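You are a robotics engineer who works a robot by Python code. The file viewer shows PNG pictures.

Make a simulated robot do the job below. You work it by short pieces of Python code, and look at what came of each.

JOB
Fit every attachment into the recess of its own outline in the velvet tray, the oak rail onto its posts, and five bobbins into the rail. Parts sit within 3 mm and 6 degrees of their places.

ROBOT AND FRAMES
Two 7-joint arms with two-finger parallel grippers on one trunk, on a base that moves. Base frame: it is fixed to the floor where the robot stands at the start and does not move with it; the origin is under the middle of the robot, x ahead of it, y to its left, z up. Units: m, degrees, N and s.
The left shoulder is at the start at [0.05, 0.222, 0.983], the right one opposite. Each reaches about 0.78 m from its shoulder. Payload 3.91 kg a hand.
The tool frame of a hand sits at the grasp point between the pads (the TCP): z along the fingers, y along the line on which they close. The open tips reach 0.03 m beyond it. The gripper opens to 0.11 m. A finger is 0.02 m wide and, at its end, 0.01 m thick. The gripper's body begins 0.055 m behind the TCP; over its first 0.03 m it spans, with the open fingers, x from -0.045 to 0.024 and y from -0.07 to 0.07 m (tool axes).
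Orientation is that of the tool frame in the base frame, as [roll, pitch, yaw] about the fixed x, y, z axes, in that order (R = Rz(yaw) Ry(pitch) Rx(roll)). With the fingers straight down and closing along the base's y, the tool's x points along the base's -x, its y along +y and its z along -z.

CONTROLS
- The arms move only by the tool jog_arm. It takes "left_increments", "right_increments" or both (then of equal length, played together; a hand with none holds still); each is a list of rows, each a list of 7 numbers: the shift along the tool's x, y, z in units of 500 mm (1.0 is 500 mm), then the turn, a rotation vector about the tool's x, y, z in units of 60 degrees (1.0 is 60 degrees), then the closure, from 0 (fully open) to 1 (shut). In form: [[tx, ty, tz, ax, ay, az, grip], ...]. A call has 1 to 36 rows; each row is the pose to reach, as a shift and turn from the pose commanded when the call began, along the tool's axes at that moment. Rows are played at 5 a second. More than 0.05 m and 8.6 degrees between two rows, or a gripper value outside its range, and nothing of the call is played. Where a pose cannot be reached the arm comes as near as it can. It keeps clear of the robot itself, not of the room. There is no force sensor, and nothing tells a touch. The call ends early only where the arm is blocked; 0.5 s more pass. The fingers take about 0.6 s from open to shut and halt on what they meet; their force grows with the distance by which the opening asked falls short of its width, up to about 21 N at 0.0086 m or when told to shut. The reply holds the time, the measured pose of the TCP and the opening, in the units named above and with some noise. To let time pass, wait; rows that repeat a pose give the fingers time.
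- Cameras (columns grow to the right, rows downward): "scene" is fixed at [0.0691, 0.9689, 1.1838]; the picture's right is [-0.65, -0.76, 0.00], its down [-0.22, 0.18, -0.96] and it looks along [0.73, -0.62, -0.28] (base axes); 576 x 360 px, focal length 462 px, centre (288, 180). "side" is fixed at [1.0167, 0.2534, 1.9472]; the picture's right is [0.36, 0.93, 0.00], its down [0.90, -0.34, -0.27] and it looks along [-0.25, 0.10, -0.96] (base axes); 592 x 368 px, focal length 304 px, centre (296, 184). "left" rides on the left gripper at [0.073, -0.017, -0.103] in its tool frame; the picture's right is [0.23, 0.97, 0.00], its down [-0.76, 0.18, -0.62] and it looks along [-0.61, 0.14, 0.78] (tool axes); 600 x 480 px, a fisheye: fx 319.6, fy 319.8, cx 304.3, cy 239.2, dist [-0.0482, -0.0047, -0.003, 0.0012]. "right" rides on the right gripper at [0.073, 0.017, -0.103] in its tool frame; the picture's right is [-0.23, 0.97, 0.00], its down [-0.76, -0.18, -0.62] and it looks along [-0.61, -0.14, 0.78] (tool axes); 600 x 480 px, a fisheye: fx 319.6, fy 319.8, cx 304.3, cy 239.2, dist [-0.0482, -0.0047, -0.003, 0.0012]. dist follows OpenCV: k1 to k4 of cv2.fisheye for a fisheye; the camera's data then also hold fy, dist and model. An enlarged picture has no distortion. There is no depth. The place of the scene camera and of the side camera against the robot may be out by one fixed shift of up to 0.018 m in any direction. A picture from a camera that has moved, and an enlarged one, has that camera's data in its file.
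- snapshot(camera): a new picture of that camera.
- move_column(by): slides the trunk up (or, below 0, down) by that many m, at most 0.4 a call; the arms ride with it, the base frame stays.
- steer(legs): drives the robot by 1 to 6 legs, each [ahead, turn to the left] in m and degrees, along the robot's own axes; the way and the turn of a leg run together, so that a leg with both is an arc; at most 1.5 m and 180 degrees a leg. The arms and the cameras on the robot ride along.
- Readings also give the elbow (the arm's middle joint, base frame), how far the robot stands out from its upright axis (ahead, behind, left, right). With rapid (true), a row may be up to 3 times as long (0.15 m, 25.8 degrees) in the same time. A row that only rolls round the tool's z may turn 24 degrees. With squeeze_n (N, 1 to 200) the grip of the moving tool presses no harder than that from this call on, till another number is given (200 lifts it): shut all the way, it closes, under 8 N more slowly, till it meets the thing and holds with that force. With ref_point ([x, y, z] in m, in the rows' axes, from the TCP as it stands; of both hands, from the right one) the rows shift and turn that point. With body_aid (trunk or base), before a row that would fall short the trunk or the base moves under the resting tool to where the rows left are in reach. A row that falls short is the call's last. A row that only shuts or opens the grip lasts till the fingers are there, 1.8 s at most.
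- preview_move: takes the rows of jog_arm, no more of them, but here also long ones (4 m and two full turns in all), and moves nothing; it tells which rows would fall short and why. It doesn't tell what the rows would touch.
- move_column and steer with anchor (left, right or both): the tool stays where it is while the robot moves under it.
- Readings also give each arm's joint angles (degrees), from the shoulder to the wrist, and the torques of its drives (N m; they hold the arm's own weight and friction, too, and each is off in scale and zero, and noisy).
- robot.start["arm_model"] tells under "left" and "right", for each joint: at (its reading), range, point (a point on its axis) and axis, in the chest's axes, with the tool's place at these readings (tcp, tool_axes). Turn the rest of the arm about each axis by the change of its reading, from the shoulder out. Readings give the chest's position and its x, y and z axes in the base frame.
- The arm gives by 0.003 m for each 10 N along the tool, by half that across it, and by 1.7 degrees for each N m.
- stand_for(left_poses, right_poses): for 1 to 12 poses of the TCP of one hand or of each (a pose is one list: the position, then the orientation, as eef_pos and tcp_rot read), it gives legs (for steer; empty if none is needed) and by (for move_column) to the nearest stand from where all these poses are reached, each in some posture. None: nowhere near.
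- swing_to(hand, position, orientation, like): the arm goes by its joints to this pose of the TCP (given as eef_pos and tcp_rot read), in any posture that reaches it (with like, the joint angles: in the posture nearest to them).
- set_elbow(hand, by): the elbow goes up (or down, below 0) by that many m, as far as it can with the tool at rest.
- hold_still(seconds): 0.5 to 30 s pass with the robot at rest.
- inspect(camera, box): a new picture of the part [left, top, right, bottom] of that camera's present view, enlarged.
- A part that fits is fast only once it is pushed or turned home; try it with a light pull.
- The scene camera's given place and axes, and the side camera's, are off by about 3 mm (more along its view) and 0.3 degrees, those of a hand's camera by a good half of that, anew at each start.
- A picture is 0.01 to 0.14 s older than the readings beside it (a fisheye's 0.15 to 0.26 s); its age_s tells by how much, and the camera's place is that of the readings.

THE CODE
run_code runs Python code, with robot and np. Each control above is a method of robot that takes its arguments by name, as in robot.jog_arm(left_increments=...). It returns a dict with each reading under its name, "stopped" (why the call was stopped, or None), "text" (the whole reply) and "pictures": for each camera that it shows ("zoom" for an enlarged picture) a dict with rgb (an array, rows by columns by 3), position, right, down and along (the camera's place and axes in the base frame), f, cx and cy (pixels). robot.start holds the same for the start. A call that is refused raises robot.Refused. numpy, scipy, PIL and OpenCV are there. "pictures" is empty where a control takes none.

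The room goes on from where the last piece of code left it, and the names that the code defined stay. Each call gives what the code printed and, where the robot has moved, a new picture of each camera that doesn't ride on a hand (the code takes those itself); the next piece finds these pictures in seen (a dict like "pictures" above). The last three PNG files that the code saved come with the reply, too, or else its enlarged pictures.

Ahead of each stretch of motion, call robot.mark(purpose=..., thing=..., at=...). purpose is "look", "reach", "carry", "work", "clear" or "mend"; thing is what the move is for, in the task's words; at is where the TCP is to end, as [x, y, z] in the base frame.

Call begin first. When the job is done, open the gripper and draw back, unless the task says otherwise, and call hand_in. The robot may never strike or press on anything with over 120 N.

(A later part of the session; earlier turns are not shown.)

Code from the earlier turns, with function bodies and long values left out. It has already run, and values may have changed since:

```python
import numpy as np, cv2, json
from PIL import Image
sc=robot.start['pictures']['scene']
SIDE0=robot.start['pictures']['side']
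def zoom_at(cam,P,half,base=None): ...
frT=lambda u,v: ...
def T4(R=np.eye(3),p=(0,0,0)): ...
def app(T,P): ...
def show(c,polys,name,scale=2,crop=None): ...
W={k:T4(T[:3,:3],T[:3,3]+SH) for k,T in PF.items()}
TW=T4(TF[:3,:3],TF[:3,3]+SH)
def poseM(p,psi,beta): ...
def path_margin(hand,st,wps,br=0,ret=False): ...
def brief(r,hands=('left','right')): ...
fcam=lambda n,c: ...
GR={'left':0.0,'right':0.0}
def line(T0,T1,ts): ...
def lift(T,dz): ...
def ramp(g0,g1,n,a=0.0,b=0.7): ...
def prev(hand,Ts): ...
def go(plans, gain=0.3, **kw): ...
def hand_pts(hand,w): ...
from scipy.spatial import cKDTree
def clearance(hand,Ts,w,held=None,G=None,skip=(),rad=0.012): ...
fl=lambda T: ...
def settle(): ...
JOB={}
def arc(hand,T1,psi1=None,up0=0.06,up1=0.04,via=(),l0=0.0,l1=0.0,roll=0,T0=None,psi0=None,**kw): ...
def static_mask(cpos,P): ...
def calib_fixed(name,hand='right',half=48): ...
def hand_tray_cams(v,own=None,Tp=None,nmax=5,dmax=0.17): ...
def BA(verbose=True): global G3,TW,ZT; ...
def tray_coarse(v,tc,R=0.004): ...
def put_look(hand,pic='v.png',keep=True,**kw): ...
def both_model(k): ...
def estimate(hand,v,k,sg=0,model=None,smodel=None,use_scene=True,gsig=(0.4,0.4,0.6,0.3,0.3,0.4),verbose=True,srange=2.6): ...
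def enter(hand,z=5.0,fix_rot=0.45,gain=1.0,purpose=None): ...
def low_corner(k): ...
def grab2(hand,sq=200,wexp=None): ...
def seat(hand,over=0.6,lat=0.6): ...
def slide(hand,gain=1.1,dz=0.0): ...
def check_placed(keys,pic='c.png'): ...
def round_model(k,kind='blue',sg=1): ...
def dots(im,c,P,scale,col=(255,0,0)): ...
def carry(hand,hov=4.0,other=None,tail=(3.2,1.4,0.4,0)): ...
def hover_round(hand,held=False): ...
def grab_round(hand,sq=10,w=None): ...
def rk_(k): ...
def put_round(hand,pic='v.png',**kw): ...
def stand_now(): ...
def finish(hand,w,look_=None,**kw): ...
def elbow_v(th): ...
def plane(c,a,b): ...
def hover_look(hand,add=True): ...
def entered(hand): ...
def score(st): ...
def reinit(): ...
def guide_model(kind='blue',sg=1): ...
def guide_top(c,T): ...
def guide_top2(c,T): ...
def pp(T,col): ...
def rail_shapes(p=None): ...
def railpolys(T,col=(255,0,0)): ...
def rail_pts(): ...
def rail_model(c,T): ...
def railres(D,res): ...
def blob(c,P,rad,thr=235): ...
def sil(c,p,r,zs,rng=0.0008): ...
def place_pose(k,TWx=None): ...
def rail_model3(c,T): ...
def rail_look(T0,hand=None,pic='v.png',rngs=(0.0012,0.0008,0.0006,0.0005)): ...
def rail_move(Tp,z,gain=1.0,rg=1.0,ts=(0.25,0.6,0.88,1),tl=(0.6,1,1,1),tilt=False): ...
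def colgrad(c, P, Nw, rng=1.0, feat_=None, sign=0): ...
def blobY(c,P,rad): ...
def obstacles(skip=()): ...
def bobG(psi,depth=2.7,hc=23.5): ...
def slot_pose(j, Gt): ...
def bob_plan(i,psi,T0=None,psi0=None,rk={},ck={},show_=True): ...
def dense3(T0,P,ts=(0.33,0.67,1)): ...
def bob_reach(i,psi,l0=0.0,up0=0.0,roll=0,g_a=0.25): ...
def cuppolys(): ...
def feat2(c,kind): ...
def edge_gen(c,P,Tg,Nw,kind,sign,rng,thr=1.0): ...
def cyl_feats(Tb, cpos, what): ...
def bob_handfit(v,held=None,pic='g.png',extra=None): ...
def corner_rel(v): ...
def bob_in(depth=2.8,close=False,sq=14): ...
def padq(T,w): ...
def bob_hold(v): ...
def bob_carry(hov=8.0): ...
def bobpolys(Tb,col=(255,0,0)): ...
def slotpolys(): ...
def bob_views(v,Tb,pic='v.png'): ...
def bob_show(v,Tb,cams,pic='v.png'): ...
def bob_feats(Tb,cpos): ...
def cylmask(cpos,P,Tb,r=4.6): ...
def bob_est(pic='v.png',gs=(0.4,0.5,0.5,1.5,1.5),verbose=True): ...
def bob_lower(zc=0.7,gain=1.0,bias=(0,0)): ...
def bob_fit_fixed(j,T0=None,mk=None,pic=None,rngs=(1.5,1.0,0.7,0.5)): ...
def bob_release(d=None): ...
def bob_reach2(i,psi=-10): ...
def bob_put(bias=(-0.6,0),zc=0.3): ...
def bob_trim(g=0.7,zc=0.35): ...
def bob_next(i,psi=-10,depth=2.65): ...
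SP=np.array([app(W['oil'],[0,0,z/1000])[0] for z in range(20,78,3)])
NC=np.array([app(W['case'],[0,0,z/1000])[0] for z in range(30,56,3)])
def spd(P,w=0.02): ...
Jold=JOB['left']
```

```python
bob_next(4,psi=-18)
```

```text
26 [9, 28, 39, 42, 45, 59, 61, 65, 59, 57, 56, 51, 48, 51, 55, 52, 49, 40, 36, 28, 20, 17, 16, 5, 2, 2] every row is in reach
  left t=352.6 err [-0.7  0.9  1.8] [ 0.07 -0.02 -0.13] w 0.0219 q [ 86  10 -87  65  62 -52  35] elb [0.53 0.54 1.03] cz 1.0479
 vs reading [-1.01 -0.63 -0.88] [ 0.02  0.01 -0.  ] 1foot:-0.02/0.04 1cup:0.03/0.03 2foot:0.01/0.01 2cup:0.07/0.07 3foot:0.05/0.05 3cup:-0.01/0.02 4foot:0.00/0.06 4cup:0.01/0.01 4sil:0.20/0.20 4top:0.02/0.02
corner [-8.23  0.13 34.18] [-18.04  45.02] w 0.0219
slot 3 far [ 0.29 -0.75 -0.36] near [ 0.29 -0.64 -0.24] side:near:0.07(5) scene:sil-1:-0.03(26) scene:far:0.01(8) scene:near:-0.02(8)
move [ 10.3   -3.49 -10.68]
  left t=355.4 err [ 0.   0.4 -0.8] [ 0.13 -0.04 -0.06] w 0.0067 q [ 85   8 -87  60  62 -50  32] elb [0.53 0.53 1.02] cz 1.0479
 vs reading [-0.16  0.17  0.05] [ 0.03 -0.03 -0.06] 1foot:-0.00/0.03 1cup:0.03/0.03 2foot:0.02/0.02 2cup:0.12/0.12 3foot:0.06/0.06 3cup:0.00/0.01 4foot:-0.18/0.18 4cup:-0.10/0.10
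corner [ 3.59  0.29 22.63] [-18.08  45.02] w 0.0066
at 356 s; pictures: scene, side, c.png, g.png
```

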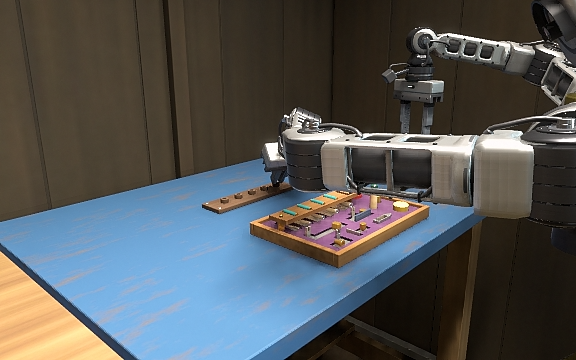

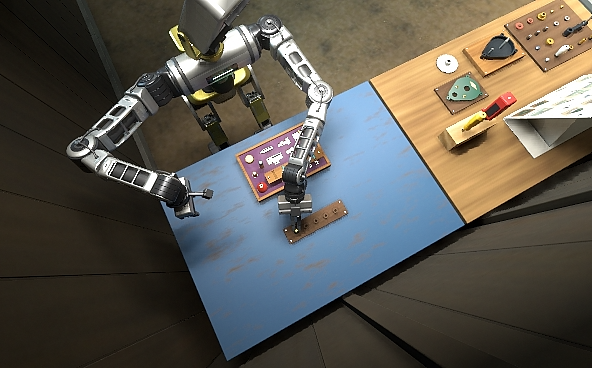

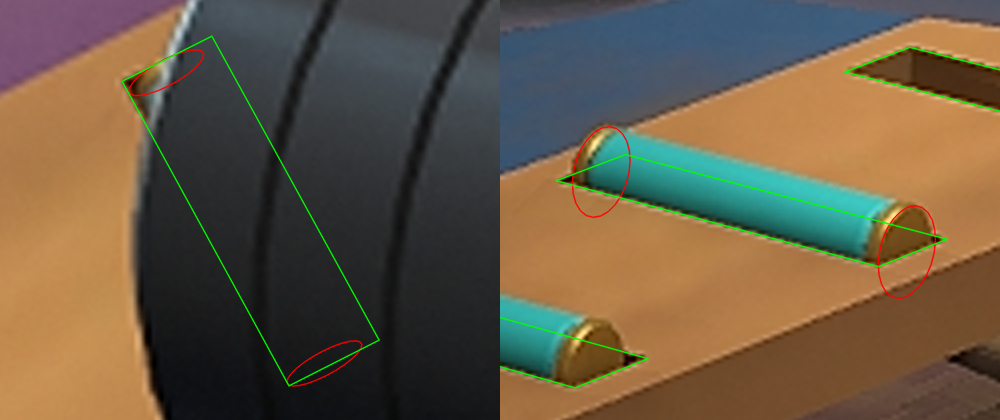

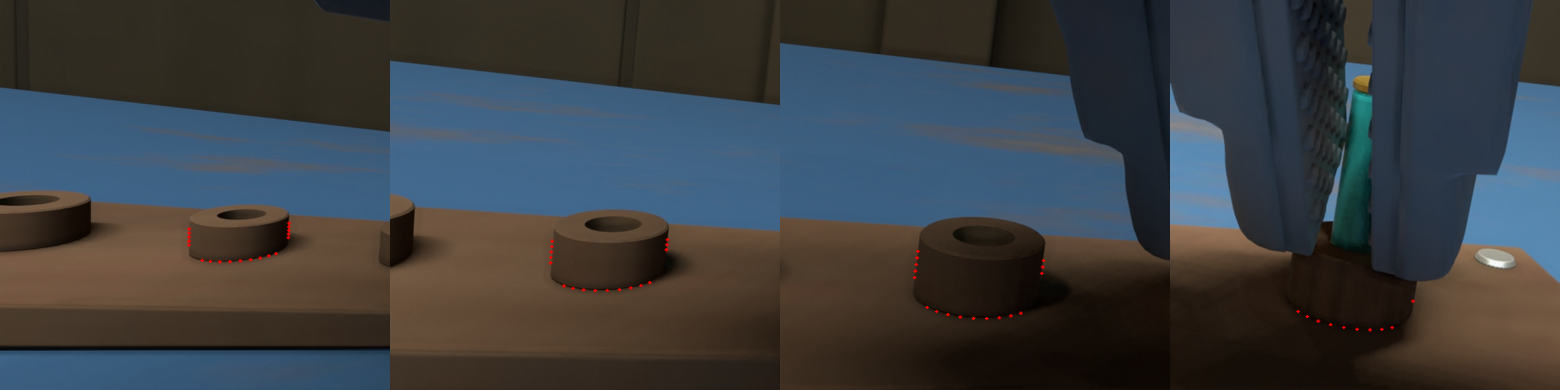

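```python
bob_carry(hov=8.5); bob_est()
```

```text
29 [17, 24, 37, 46, 53, 60, 68, 68, 73, 43, 30, 63, 63, 59, 65, 69, 63, 62, 47, 45, 42, 38, 28, 14, 5, 2, 0, 0, 0] every row is in reach
  left t=361.9 err [-0.8  1.2  0.4] [ 0.14 -0.01 -0.05] w 0.0066 q [ 118   10 -114  116   62  -72  -68] elb [0.5  0.53 1.18] cz 1.0476
 vs reading [-0.25 -0.94 -0.26] [ 0.02 -0.02 -0.07] slip [ 0.16 -0.37  0.09 -1.25 -0.24] 
  rail:-0.00(38/38) rail:-0.01(69/69) side:sil-1:0.50(7/7) side:sil+1:-0.01(7/7) side:far:-0.08(13/13) side:near:0.27(4/4) scene:sil+1:0.10(4/7) scene:far:0.40(7/9) scene:near:-0.01(8/8) hand:far:0.08(13/13)
 far end [-0.94  0.97  7.7 ] near end [-0.93  0.39  8.06] corner [-7.48  0.7   4.29] w 0.0066
at 362 s; pictures: scene, side, v.png
```

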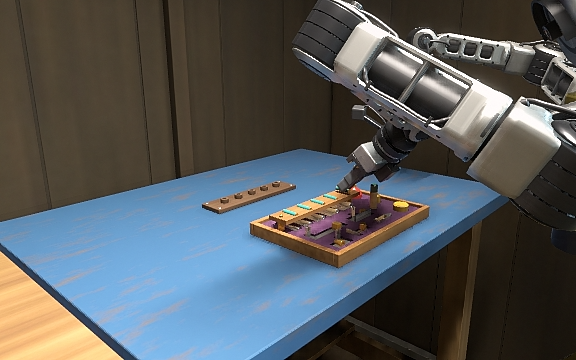

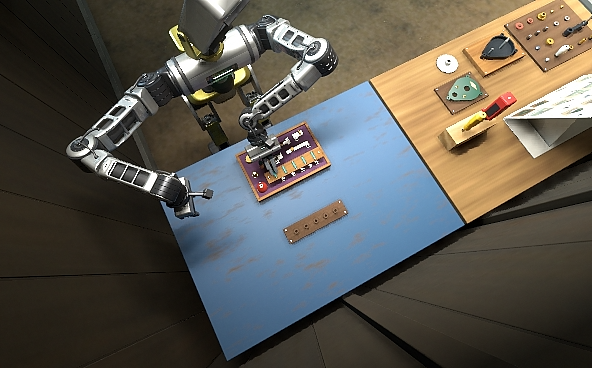

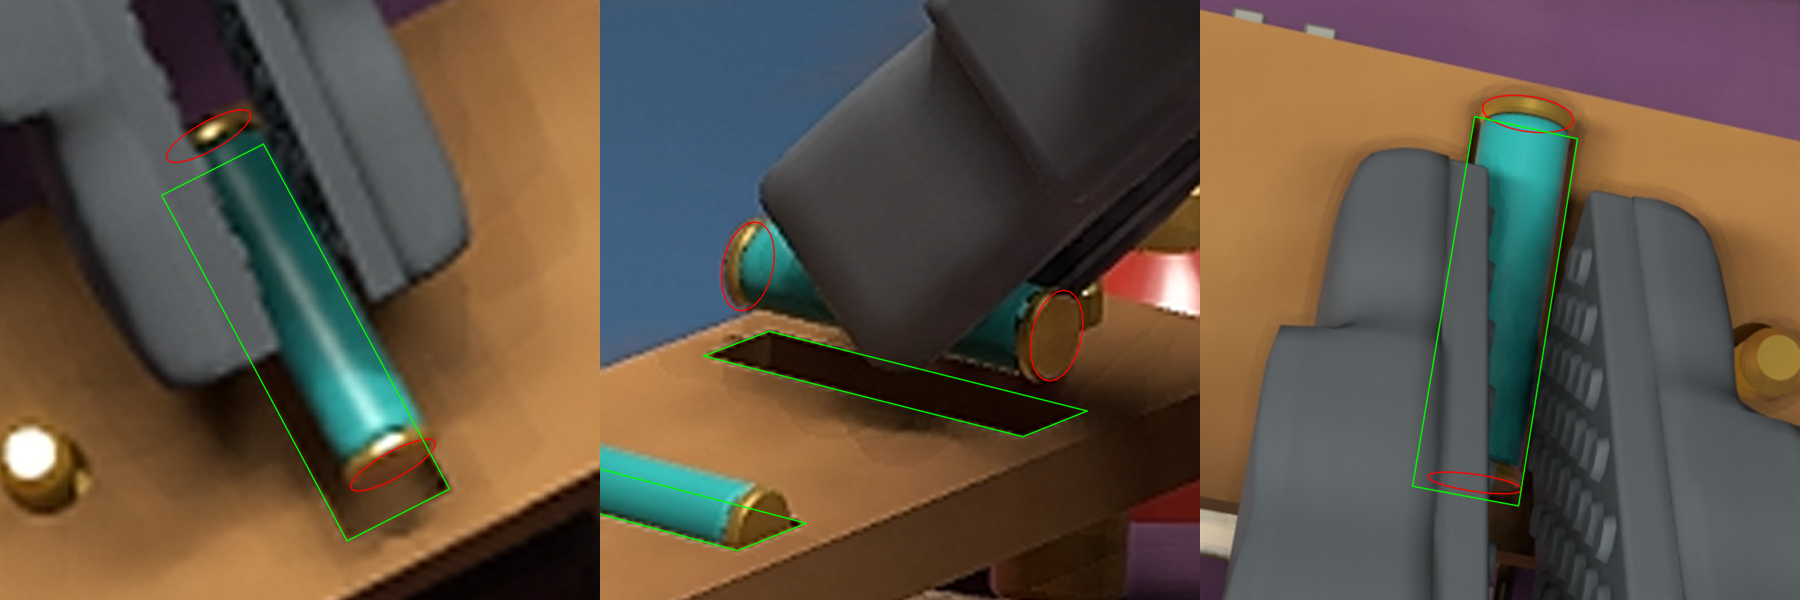

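```python
_=bob_put((-0.62,0),zc=0.1)
```

```text
move [ 0.31 -0.68 -4.19]
  left t=363.2 err [-0.7  1.   0.9] [ 0.14 -0.01 -0.05] w 0.0066 q [ 118    9 -115  116   61  -72  -68] elb [0.5  0.53 1.18] cz 1.0476
 vs reading [-0.07 -0.79 -0.5 ] [ 0.01 -0.02 -0.05] slip [ 0.02 -0.13  0.02 -0.01 -0.01] 
  rail:-0.00(42/42) rail:-0.01(69/69) side:sil-1:0.39(7/7) side:sil+1:-0.00(7/7) side:far:-0.06(13/13) side:near:0.39(4/4) scene:sil+1:0.18(3/7) scene:far:0.40(9/9) scene:near:0.00(8/8) hand:sil-1:0.03(3/3) hand:far:0.06(13/13)
 far end [-0.16  0.29  4.18] near end [-0.16 -0.28  4.54] corner [-6.68 -0.08  0.82] w 0.0066
  left t=364.3 err [-0.9  1.   0.8] [ 0.14 -0.01 -0.15] w 0.0125 q [ 118    9 -115  116   61  -72  -68] elb [0.5  0.53 1.18] cz 1.0476
slot 4 far [-0.13 -0.35 -0.79] near [-0.12 -0.83  0.02] side:sil-1:0.26(5) side:sil+1:0.07(26) side:far:0.05(13) side:near:0.36(9) scene:sil-1:-0.08(4) scene:far:0.13(4) scene:near:-0.05(8)
at 365 s; pictures: scene, side, v.png
```

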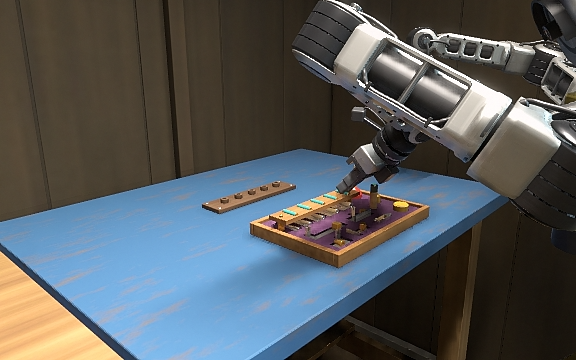

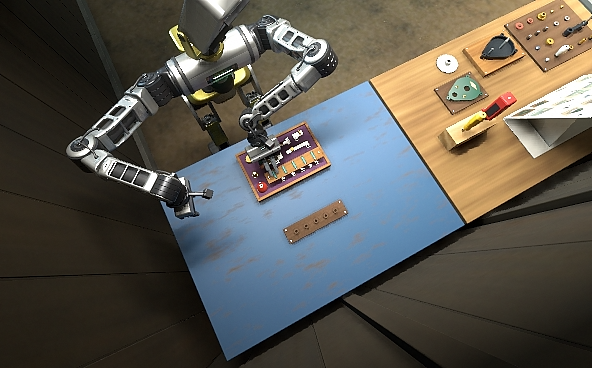

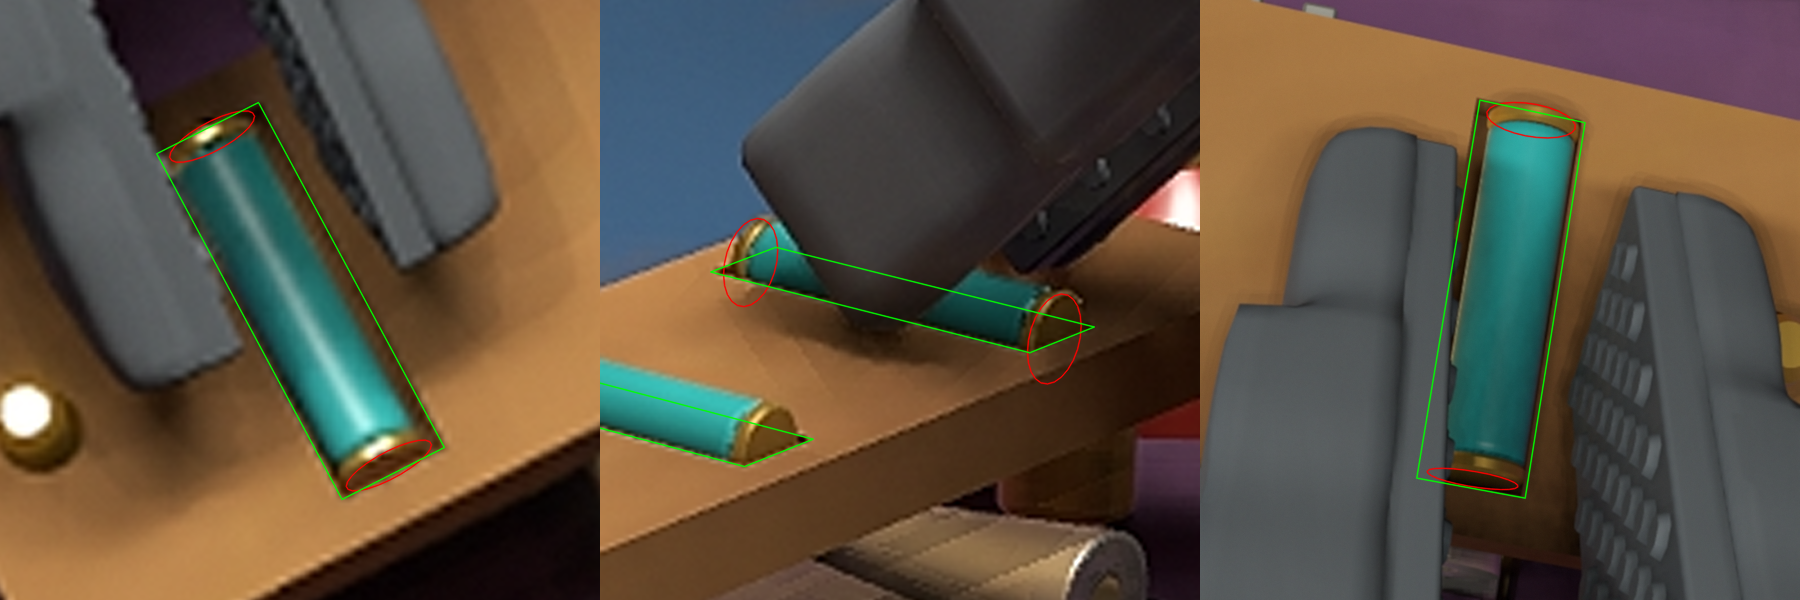

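```python
WF=poseM(np.r_[frT(0.30,0.70),1.05],-173,-45)
P=arc('left',WF,-173,l0=0.03,up0=0.09,up1=0.0,l1=0)
cl=clearance('left',P,0.02,rad=0.012); t=prev('left',P); print(len(P),cl,t,spd(P,0.02)); assert 'every row' in t
robot.mark(purpose='clear',thing='bobbin',at=fl(WF))
go({'left':(P,ramp(GR['left'],0.0,len(P),0.4,0.9))}); r=settle(); brief(r)
ims=[]
for j in range(5):
    Tb,E,im=bob_fit_fixed(j); ims.append(im[::1,::1])
Image.fromarray(cv2.resize(np.vstack([np.hstack(ims[:2]),np.hstack(ims[2:4]),np.hstack([ims[4],ims[4]*0])]),None,fx=0.8,fy=0.8,interpolation=cv2.INTER_AREA)).save('c.png')
Tq,H,rv,_=rail_look(W['rail'],None,pic=None)
cT=fcam('side',zoom_at('side',TW[:3,3],62,base=fcam('side',SIDE0))); Image.fromarray(show(cT,[],None,3)[:,200:1600]).save('t.png')
cs=fcam('scene',zoom_at('scene',TW[:3,3]+[0,0,0.01],100,base=fcam('scene',sc))); Image.fromarray(show(cs,[],None,3)).save('s.png')
```

```text
12 [8, 40, 69, 86, 113, 150, 150, 150, 150, 150, 150, 150] every row is in reach ([40, 46, 72, 107, 137, 159, 186, 215, 247, 275, 293, 300], 22)
  left t=367.6 err [0.1 1.2 1.5] [0.12 0.22 0.04] w 0.11 q [ 127   50 -115   94   83  -58 -136] elb [0.37 0.7  1.16] cz 1.0489
t 368.1 stopped None base [0.2366, 0.2282, 10.3] chest z 1.0489
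  left [0.7637 0.5928 1.0514] psi,beta [-172.89  -44.9 ] w 0.11 q [126.6, 50.5, -114.6, 94.1, 83.1, -58.2, -136.0] elbow [0.3677, 0.6977, 1.1622]
  right [0.7237 0.0123 0.9932] psi,beta [-95.    0.1] w 0.0526 q [118.1, 56.7, -102.2, 95.6, -73.9, 99.9, -36.2] elbow [0.522, -0.1869, 1.1266]
slot 0 far [ 0.18 -0.71 -0.04] near [ 0.18 -0.46  0.09] side:sil-1:0.27(26) side:sil+1:0.05(26) side:far:0.02(13) side:near:0.21(13) scene:sil-1:-0.08(26) scene:far:0.13(9) scene:near:-0.01(9)
slot 1 far [ 0.65 -0.06 -0.09] near [0.66 0.15 0.12] side:sil-1:0.30(26) side:sil+1:0.01(26) side:far:-0.00(13) side:near:0.29(13) scene:sil-1:-0.13(26) scene:far:0.13(8) scene:near:-0.03(9)
slot 2 far [ 0.78  0.36 -0.29] near [ 0.79 -0.08 -0.11] side:sil-1:0.33(26) side:sil+1:-0.01(26) side:far:-0.02(13) side:near:0.26(13) scene:sil-1:-0.17(26) scene:far:0.17(8) scene:near:-0.05(8)
slot 3 far [-0.05  0.22 -0.32] near [-0.05 -0.07  0.01] side:sil-1:0.36(26) side:sil+1:-0.01(26) side:far:-0.04(13) side:near:0.36(13) scene:sil-1:-0.19(26) scene:far:0.13(8) scene:near:-0.07(8)
slot 4 far [-0.06 -0.53 -0.43] near [-0.06 -0.69 -0.15] side:sil-1:0.30(26) side:sil+1:0.02(26) side:far:-0.01(13) side:near:0.28(13) scene:sil-1:-0.32(26) scene:far:0.12(7) scene:near:-0.04(8)
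n=2113 inl=91% med=0.06mm [502, 547, 483, 581] left hole [0.12 0.6  0.05] right hole [0.56 0.6  0.12] rot [-0.02 -0.1   0.12]
at 368 s; pictures: scene, side, c.png, t.png, s.png
```

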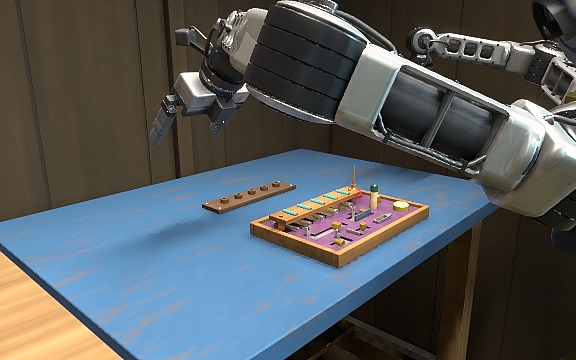

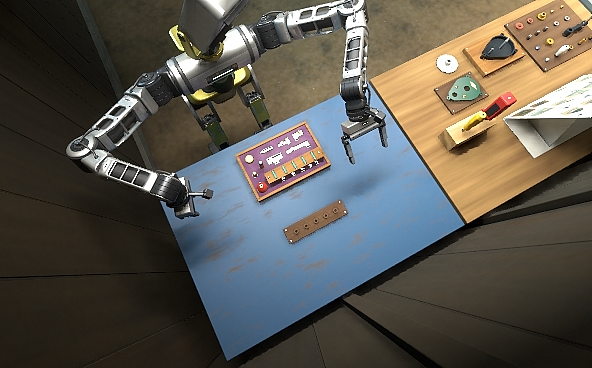

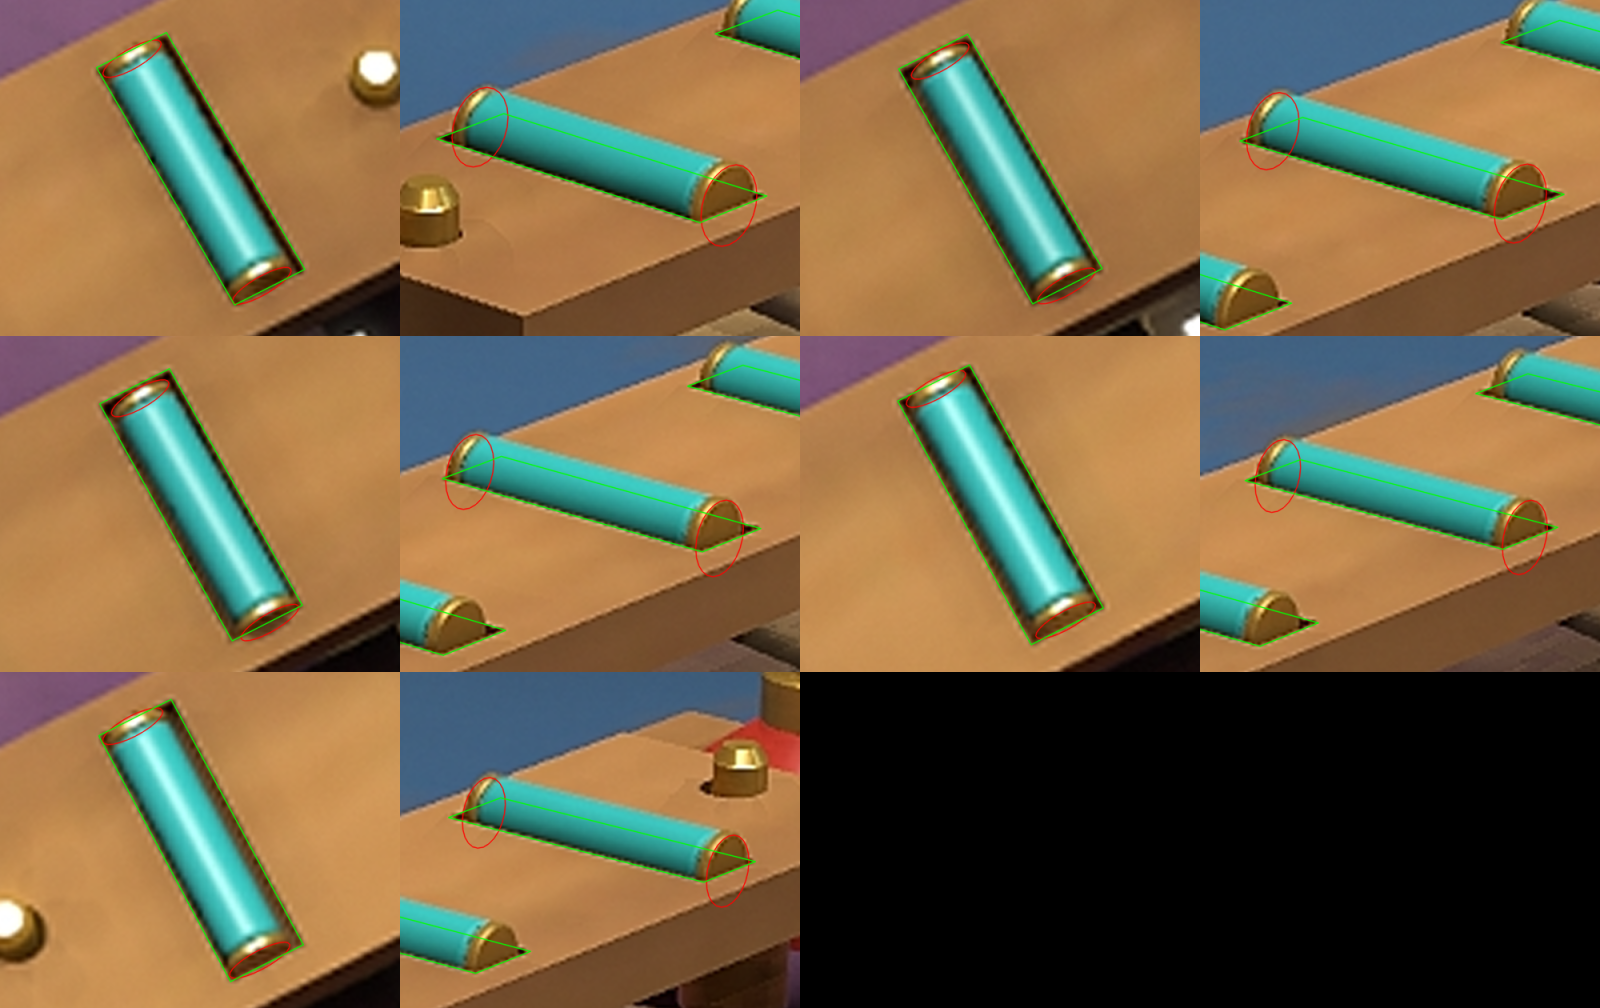

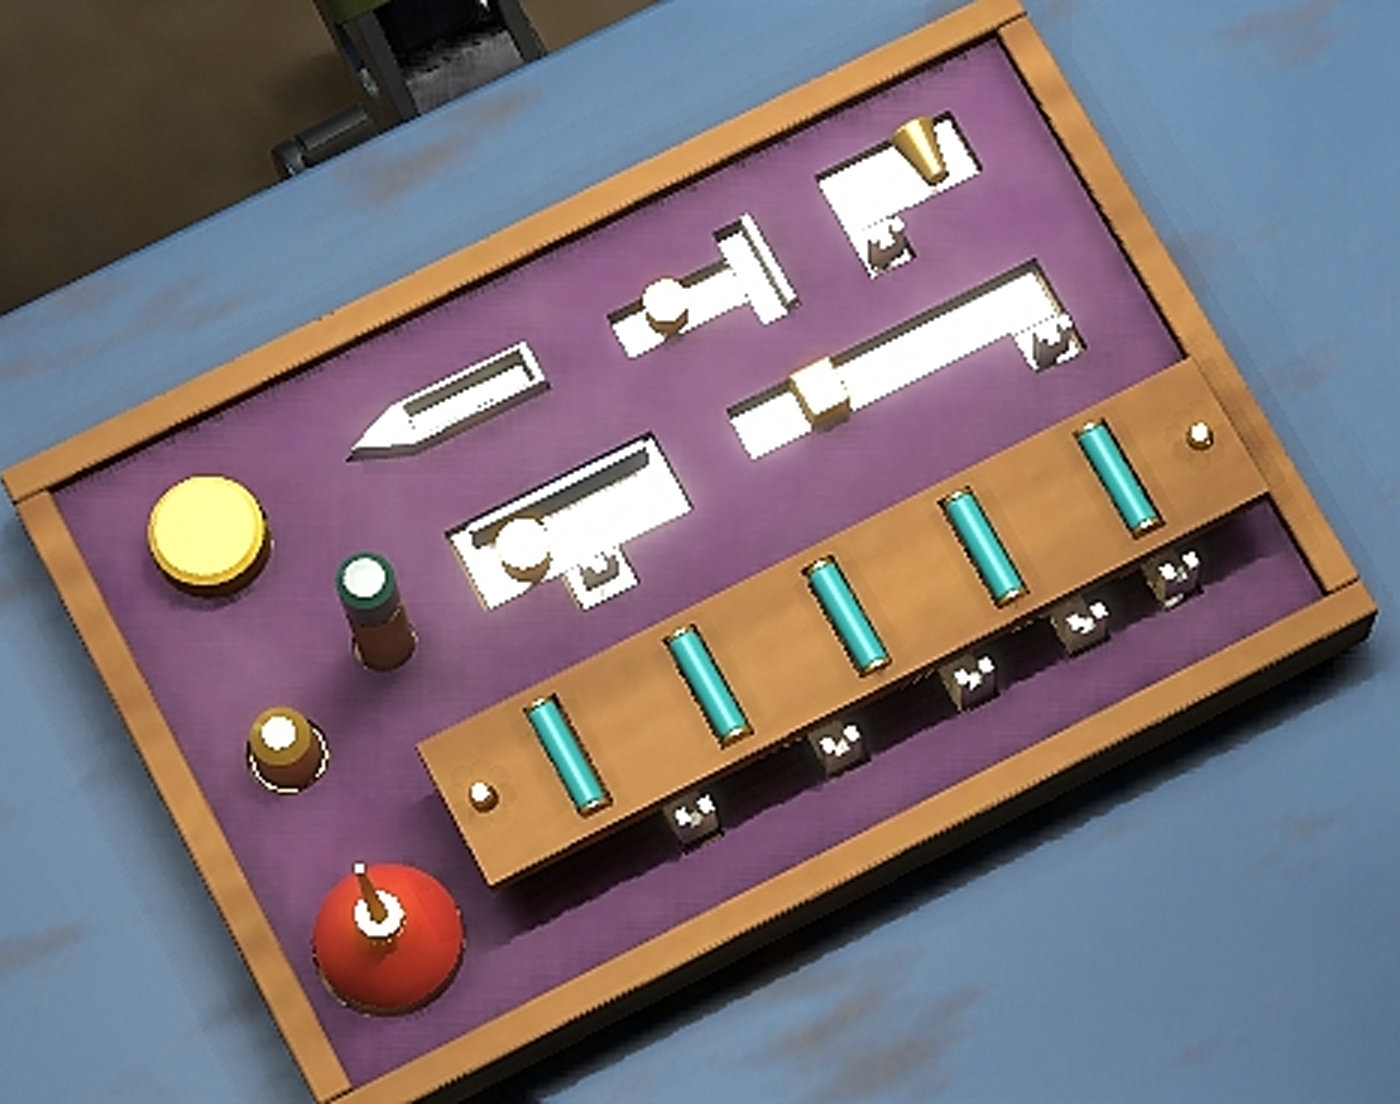

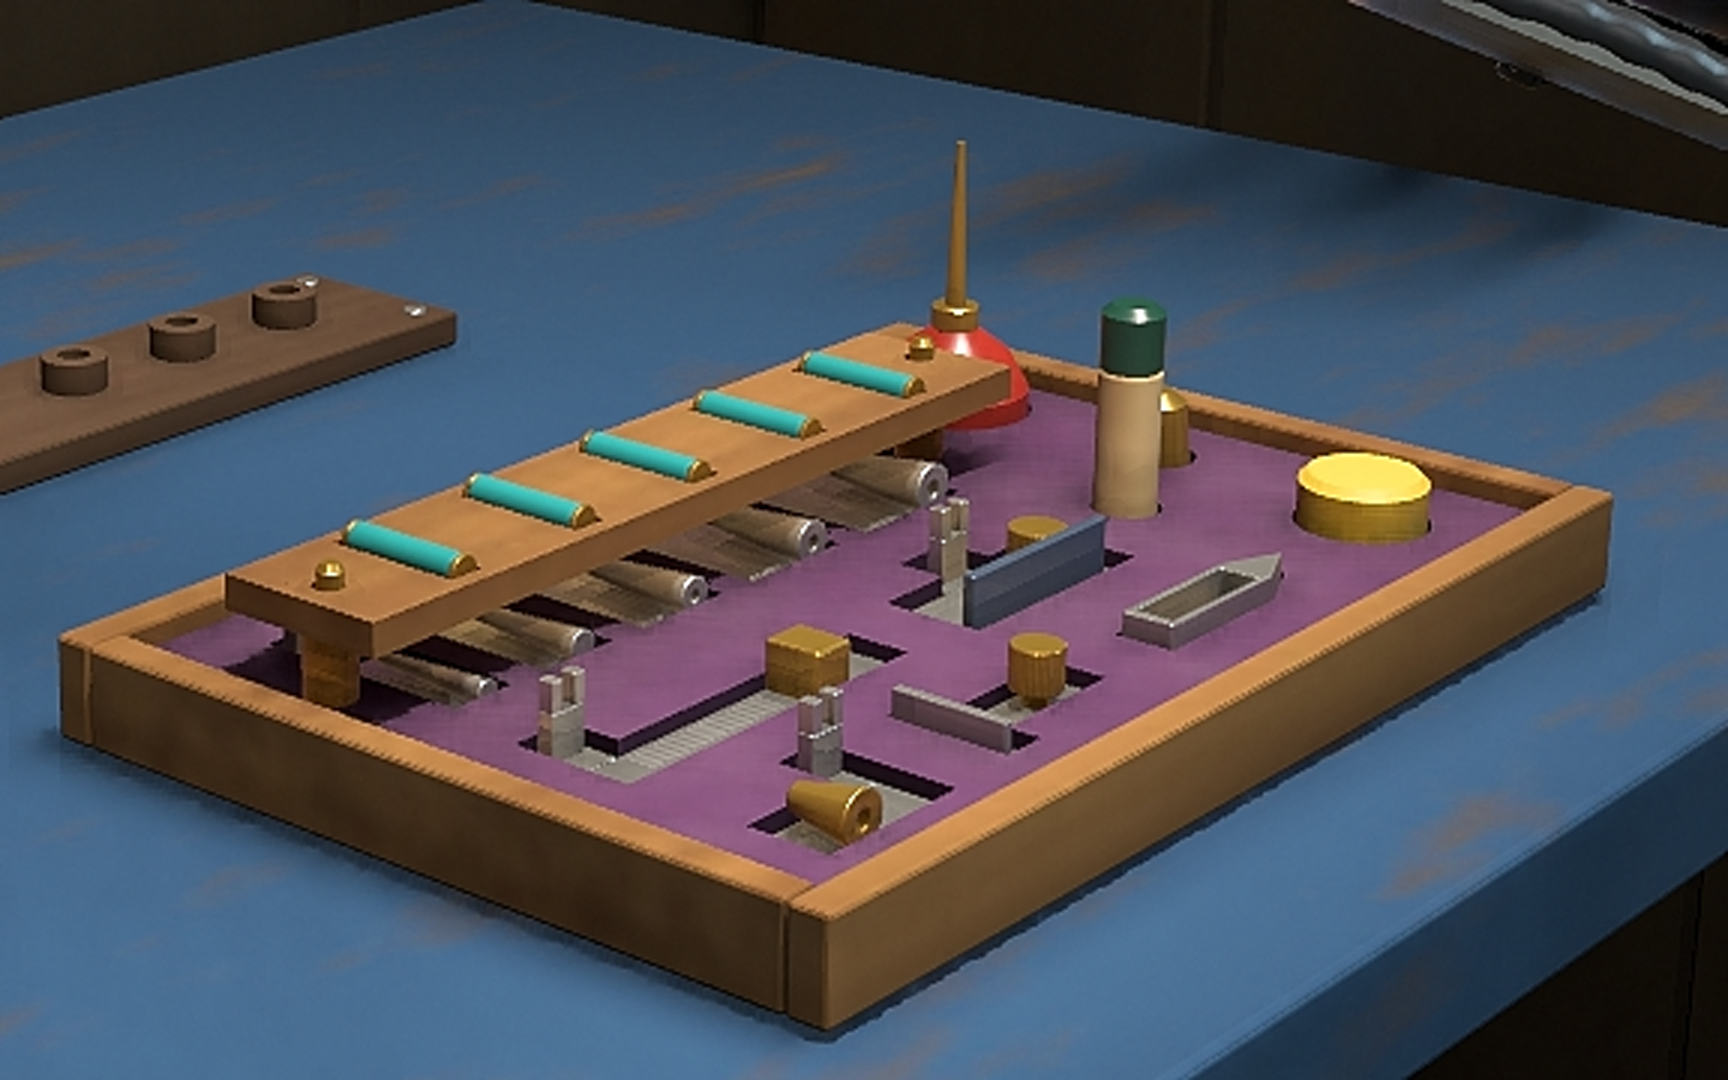

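Request:
hand_in()

```text
Handed in.
```

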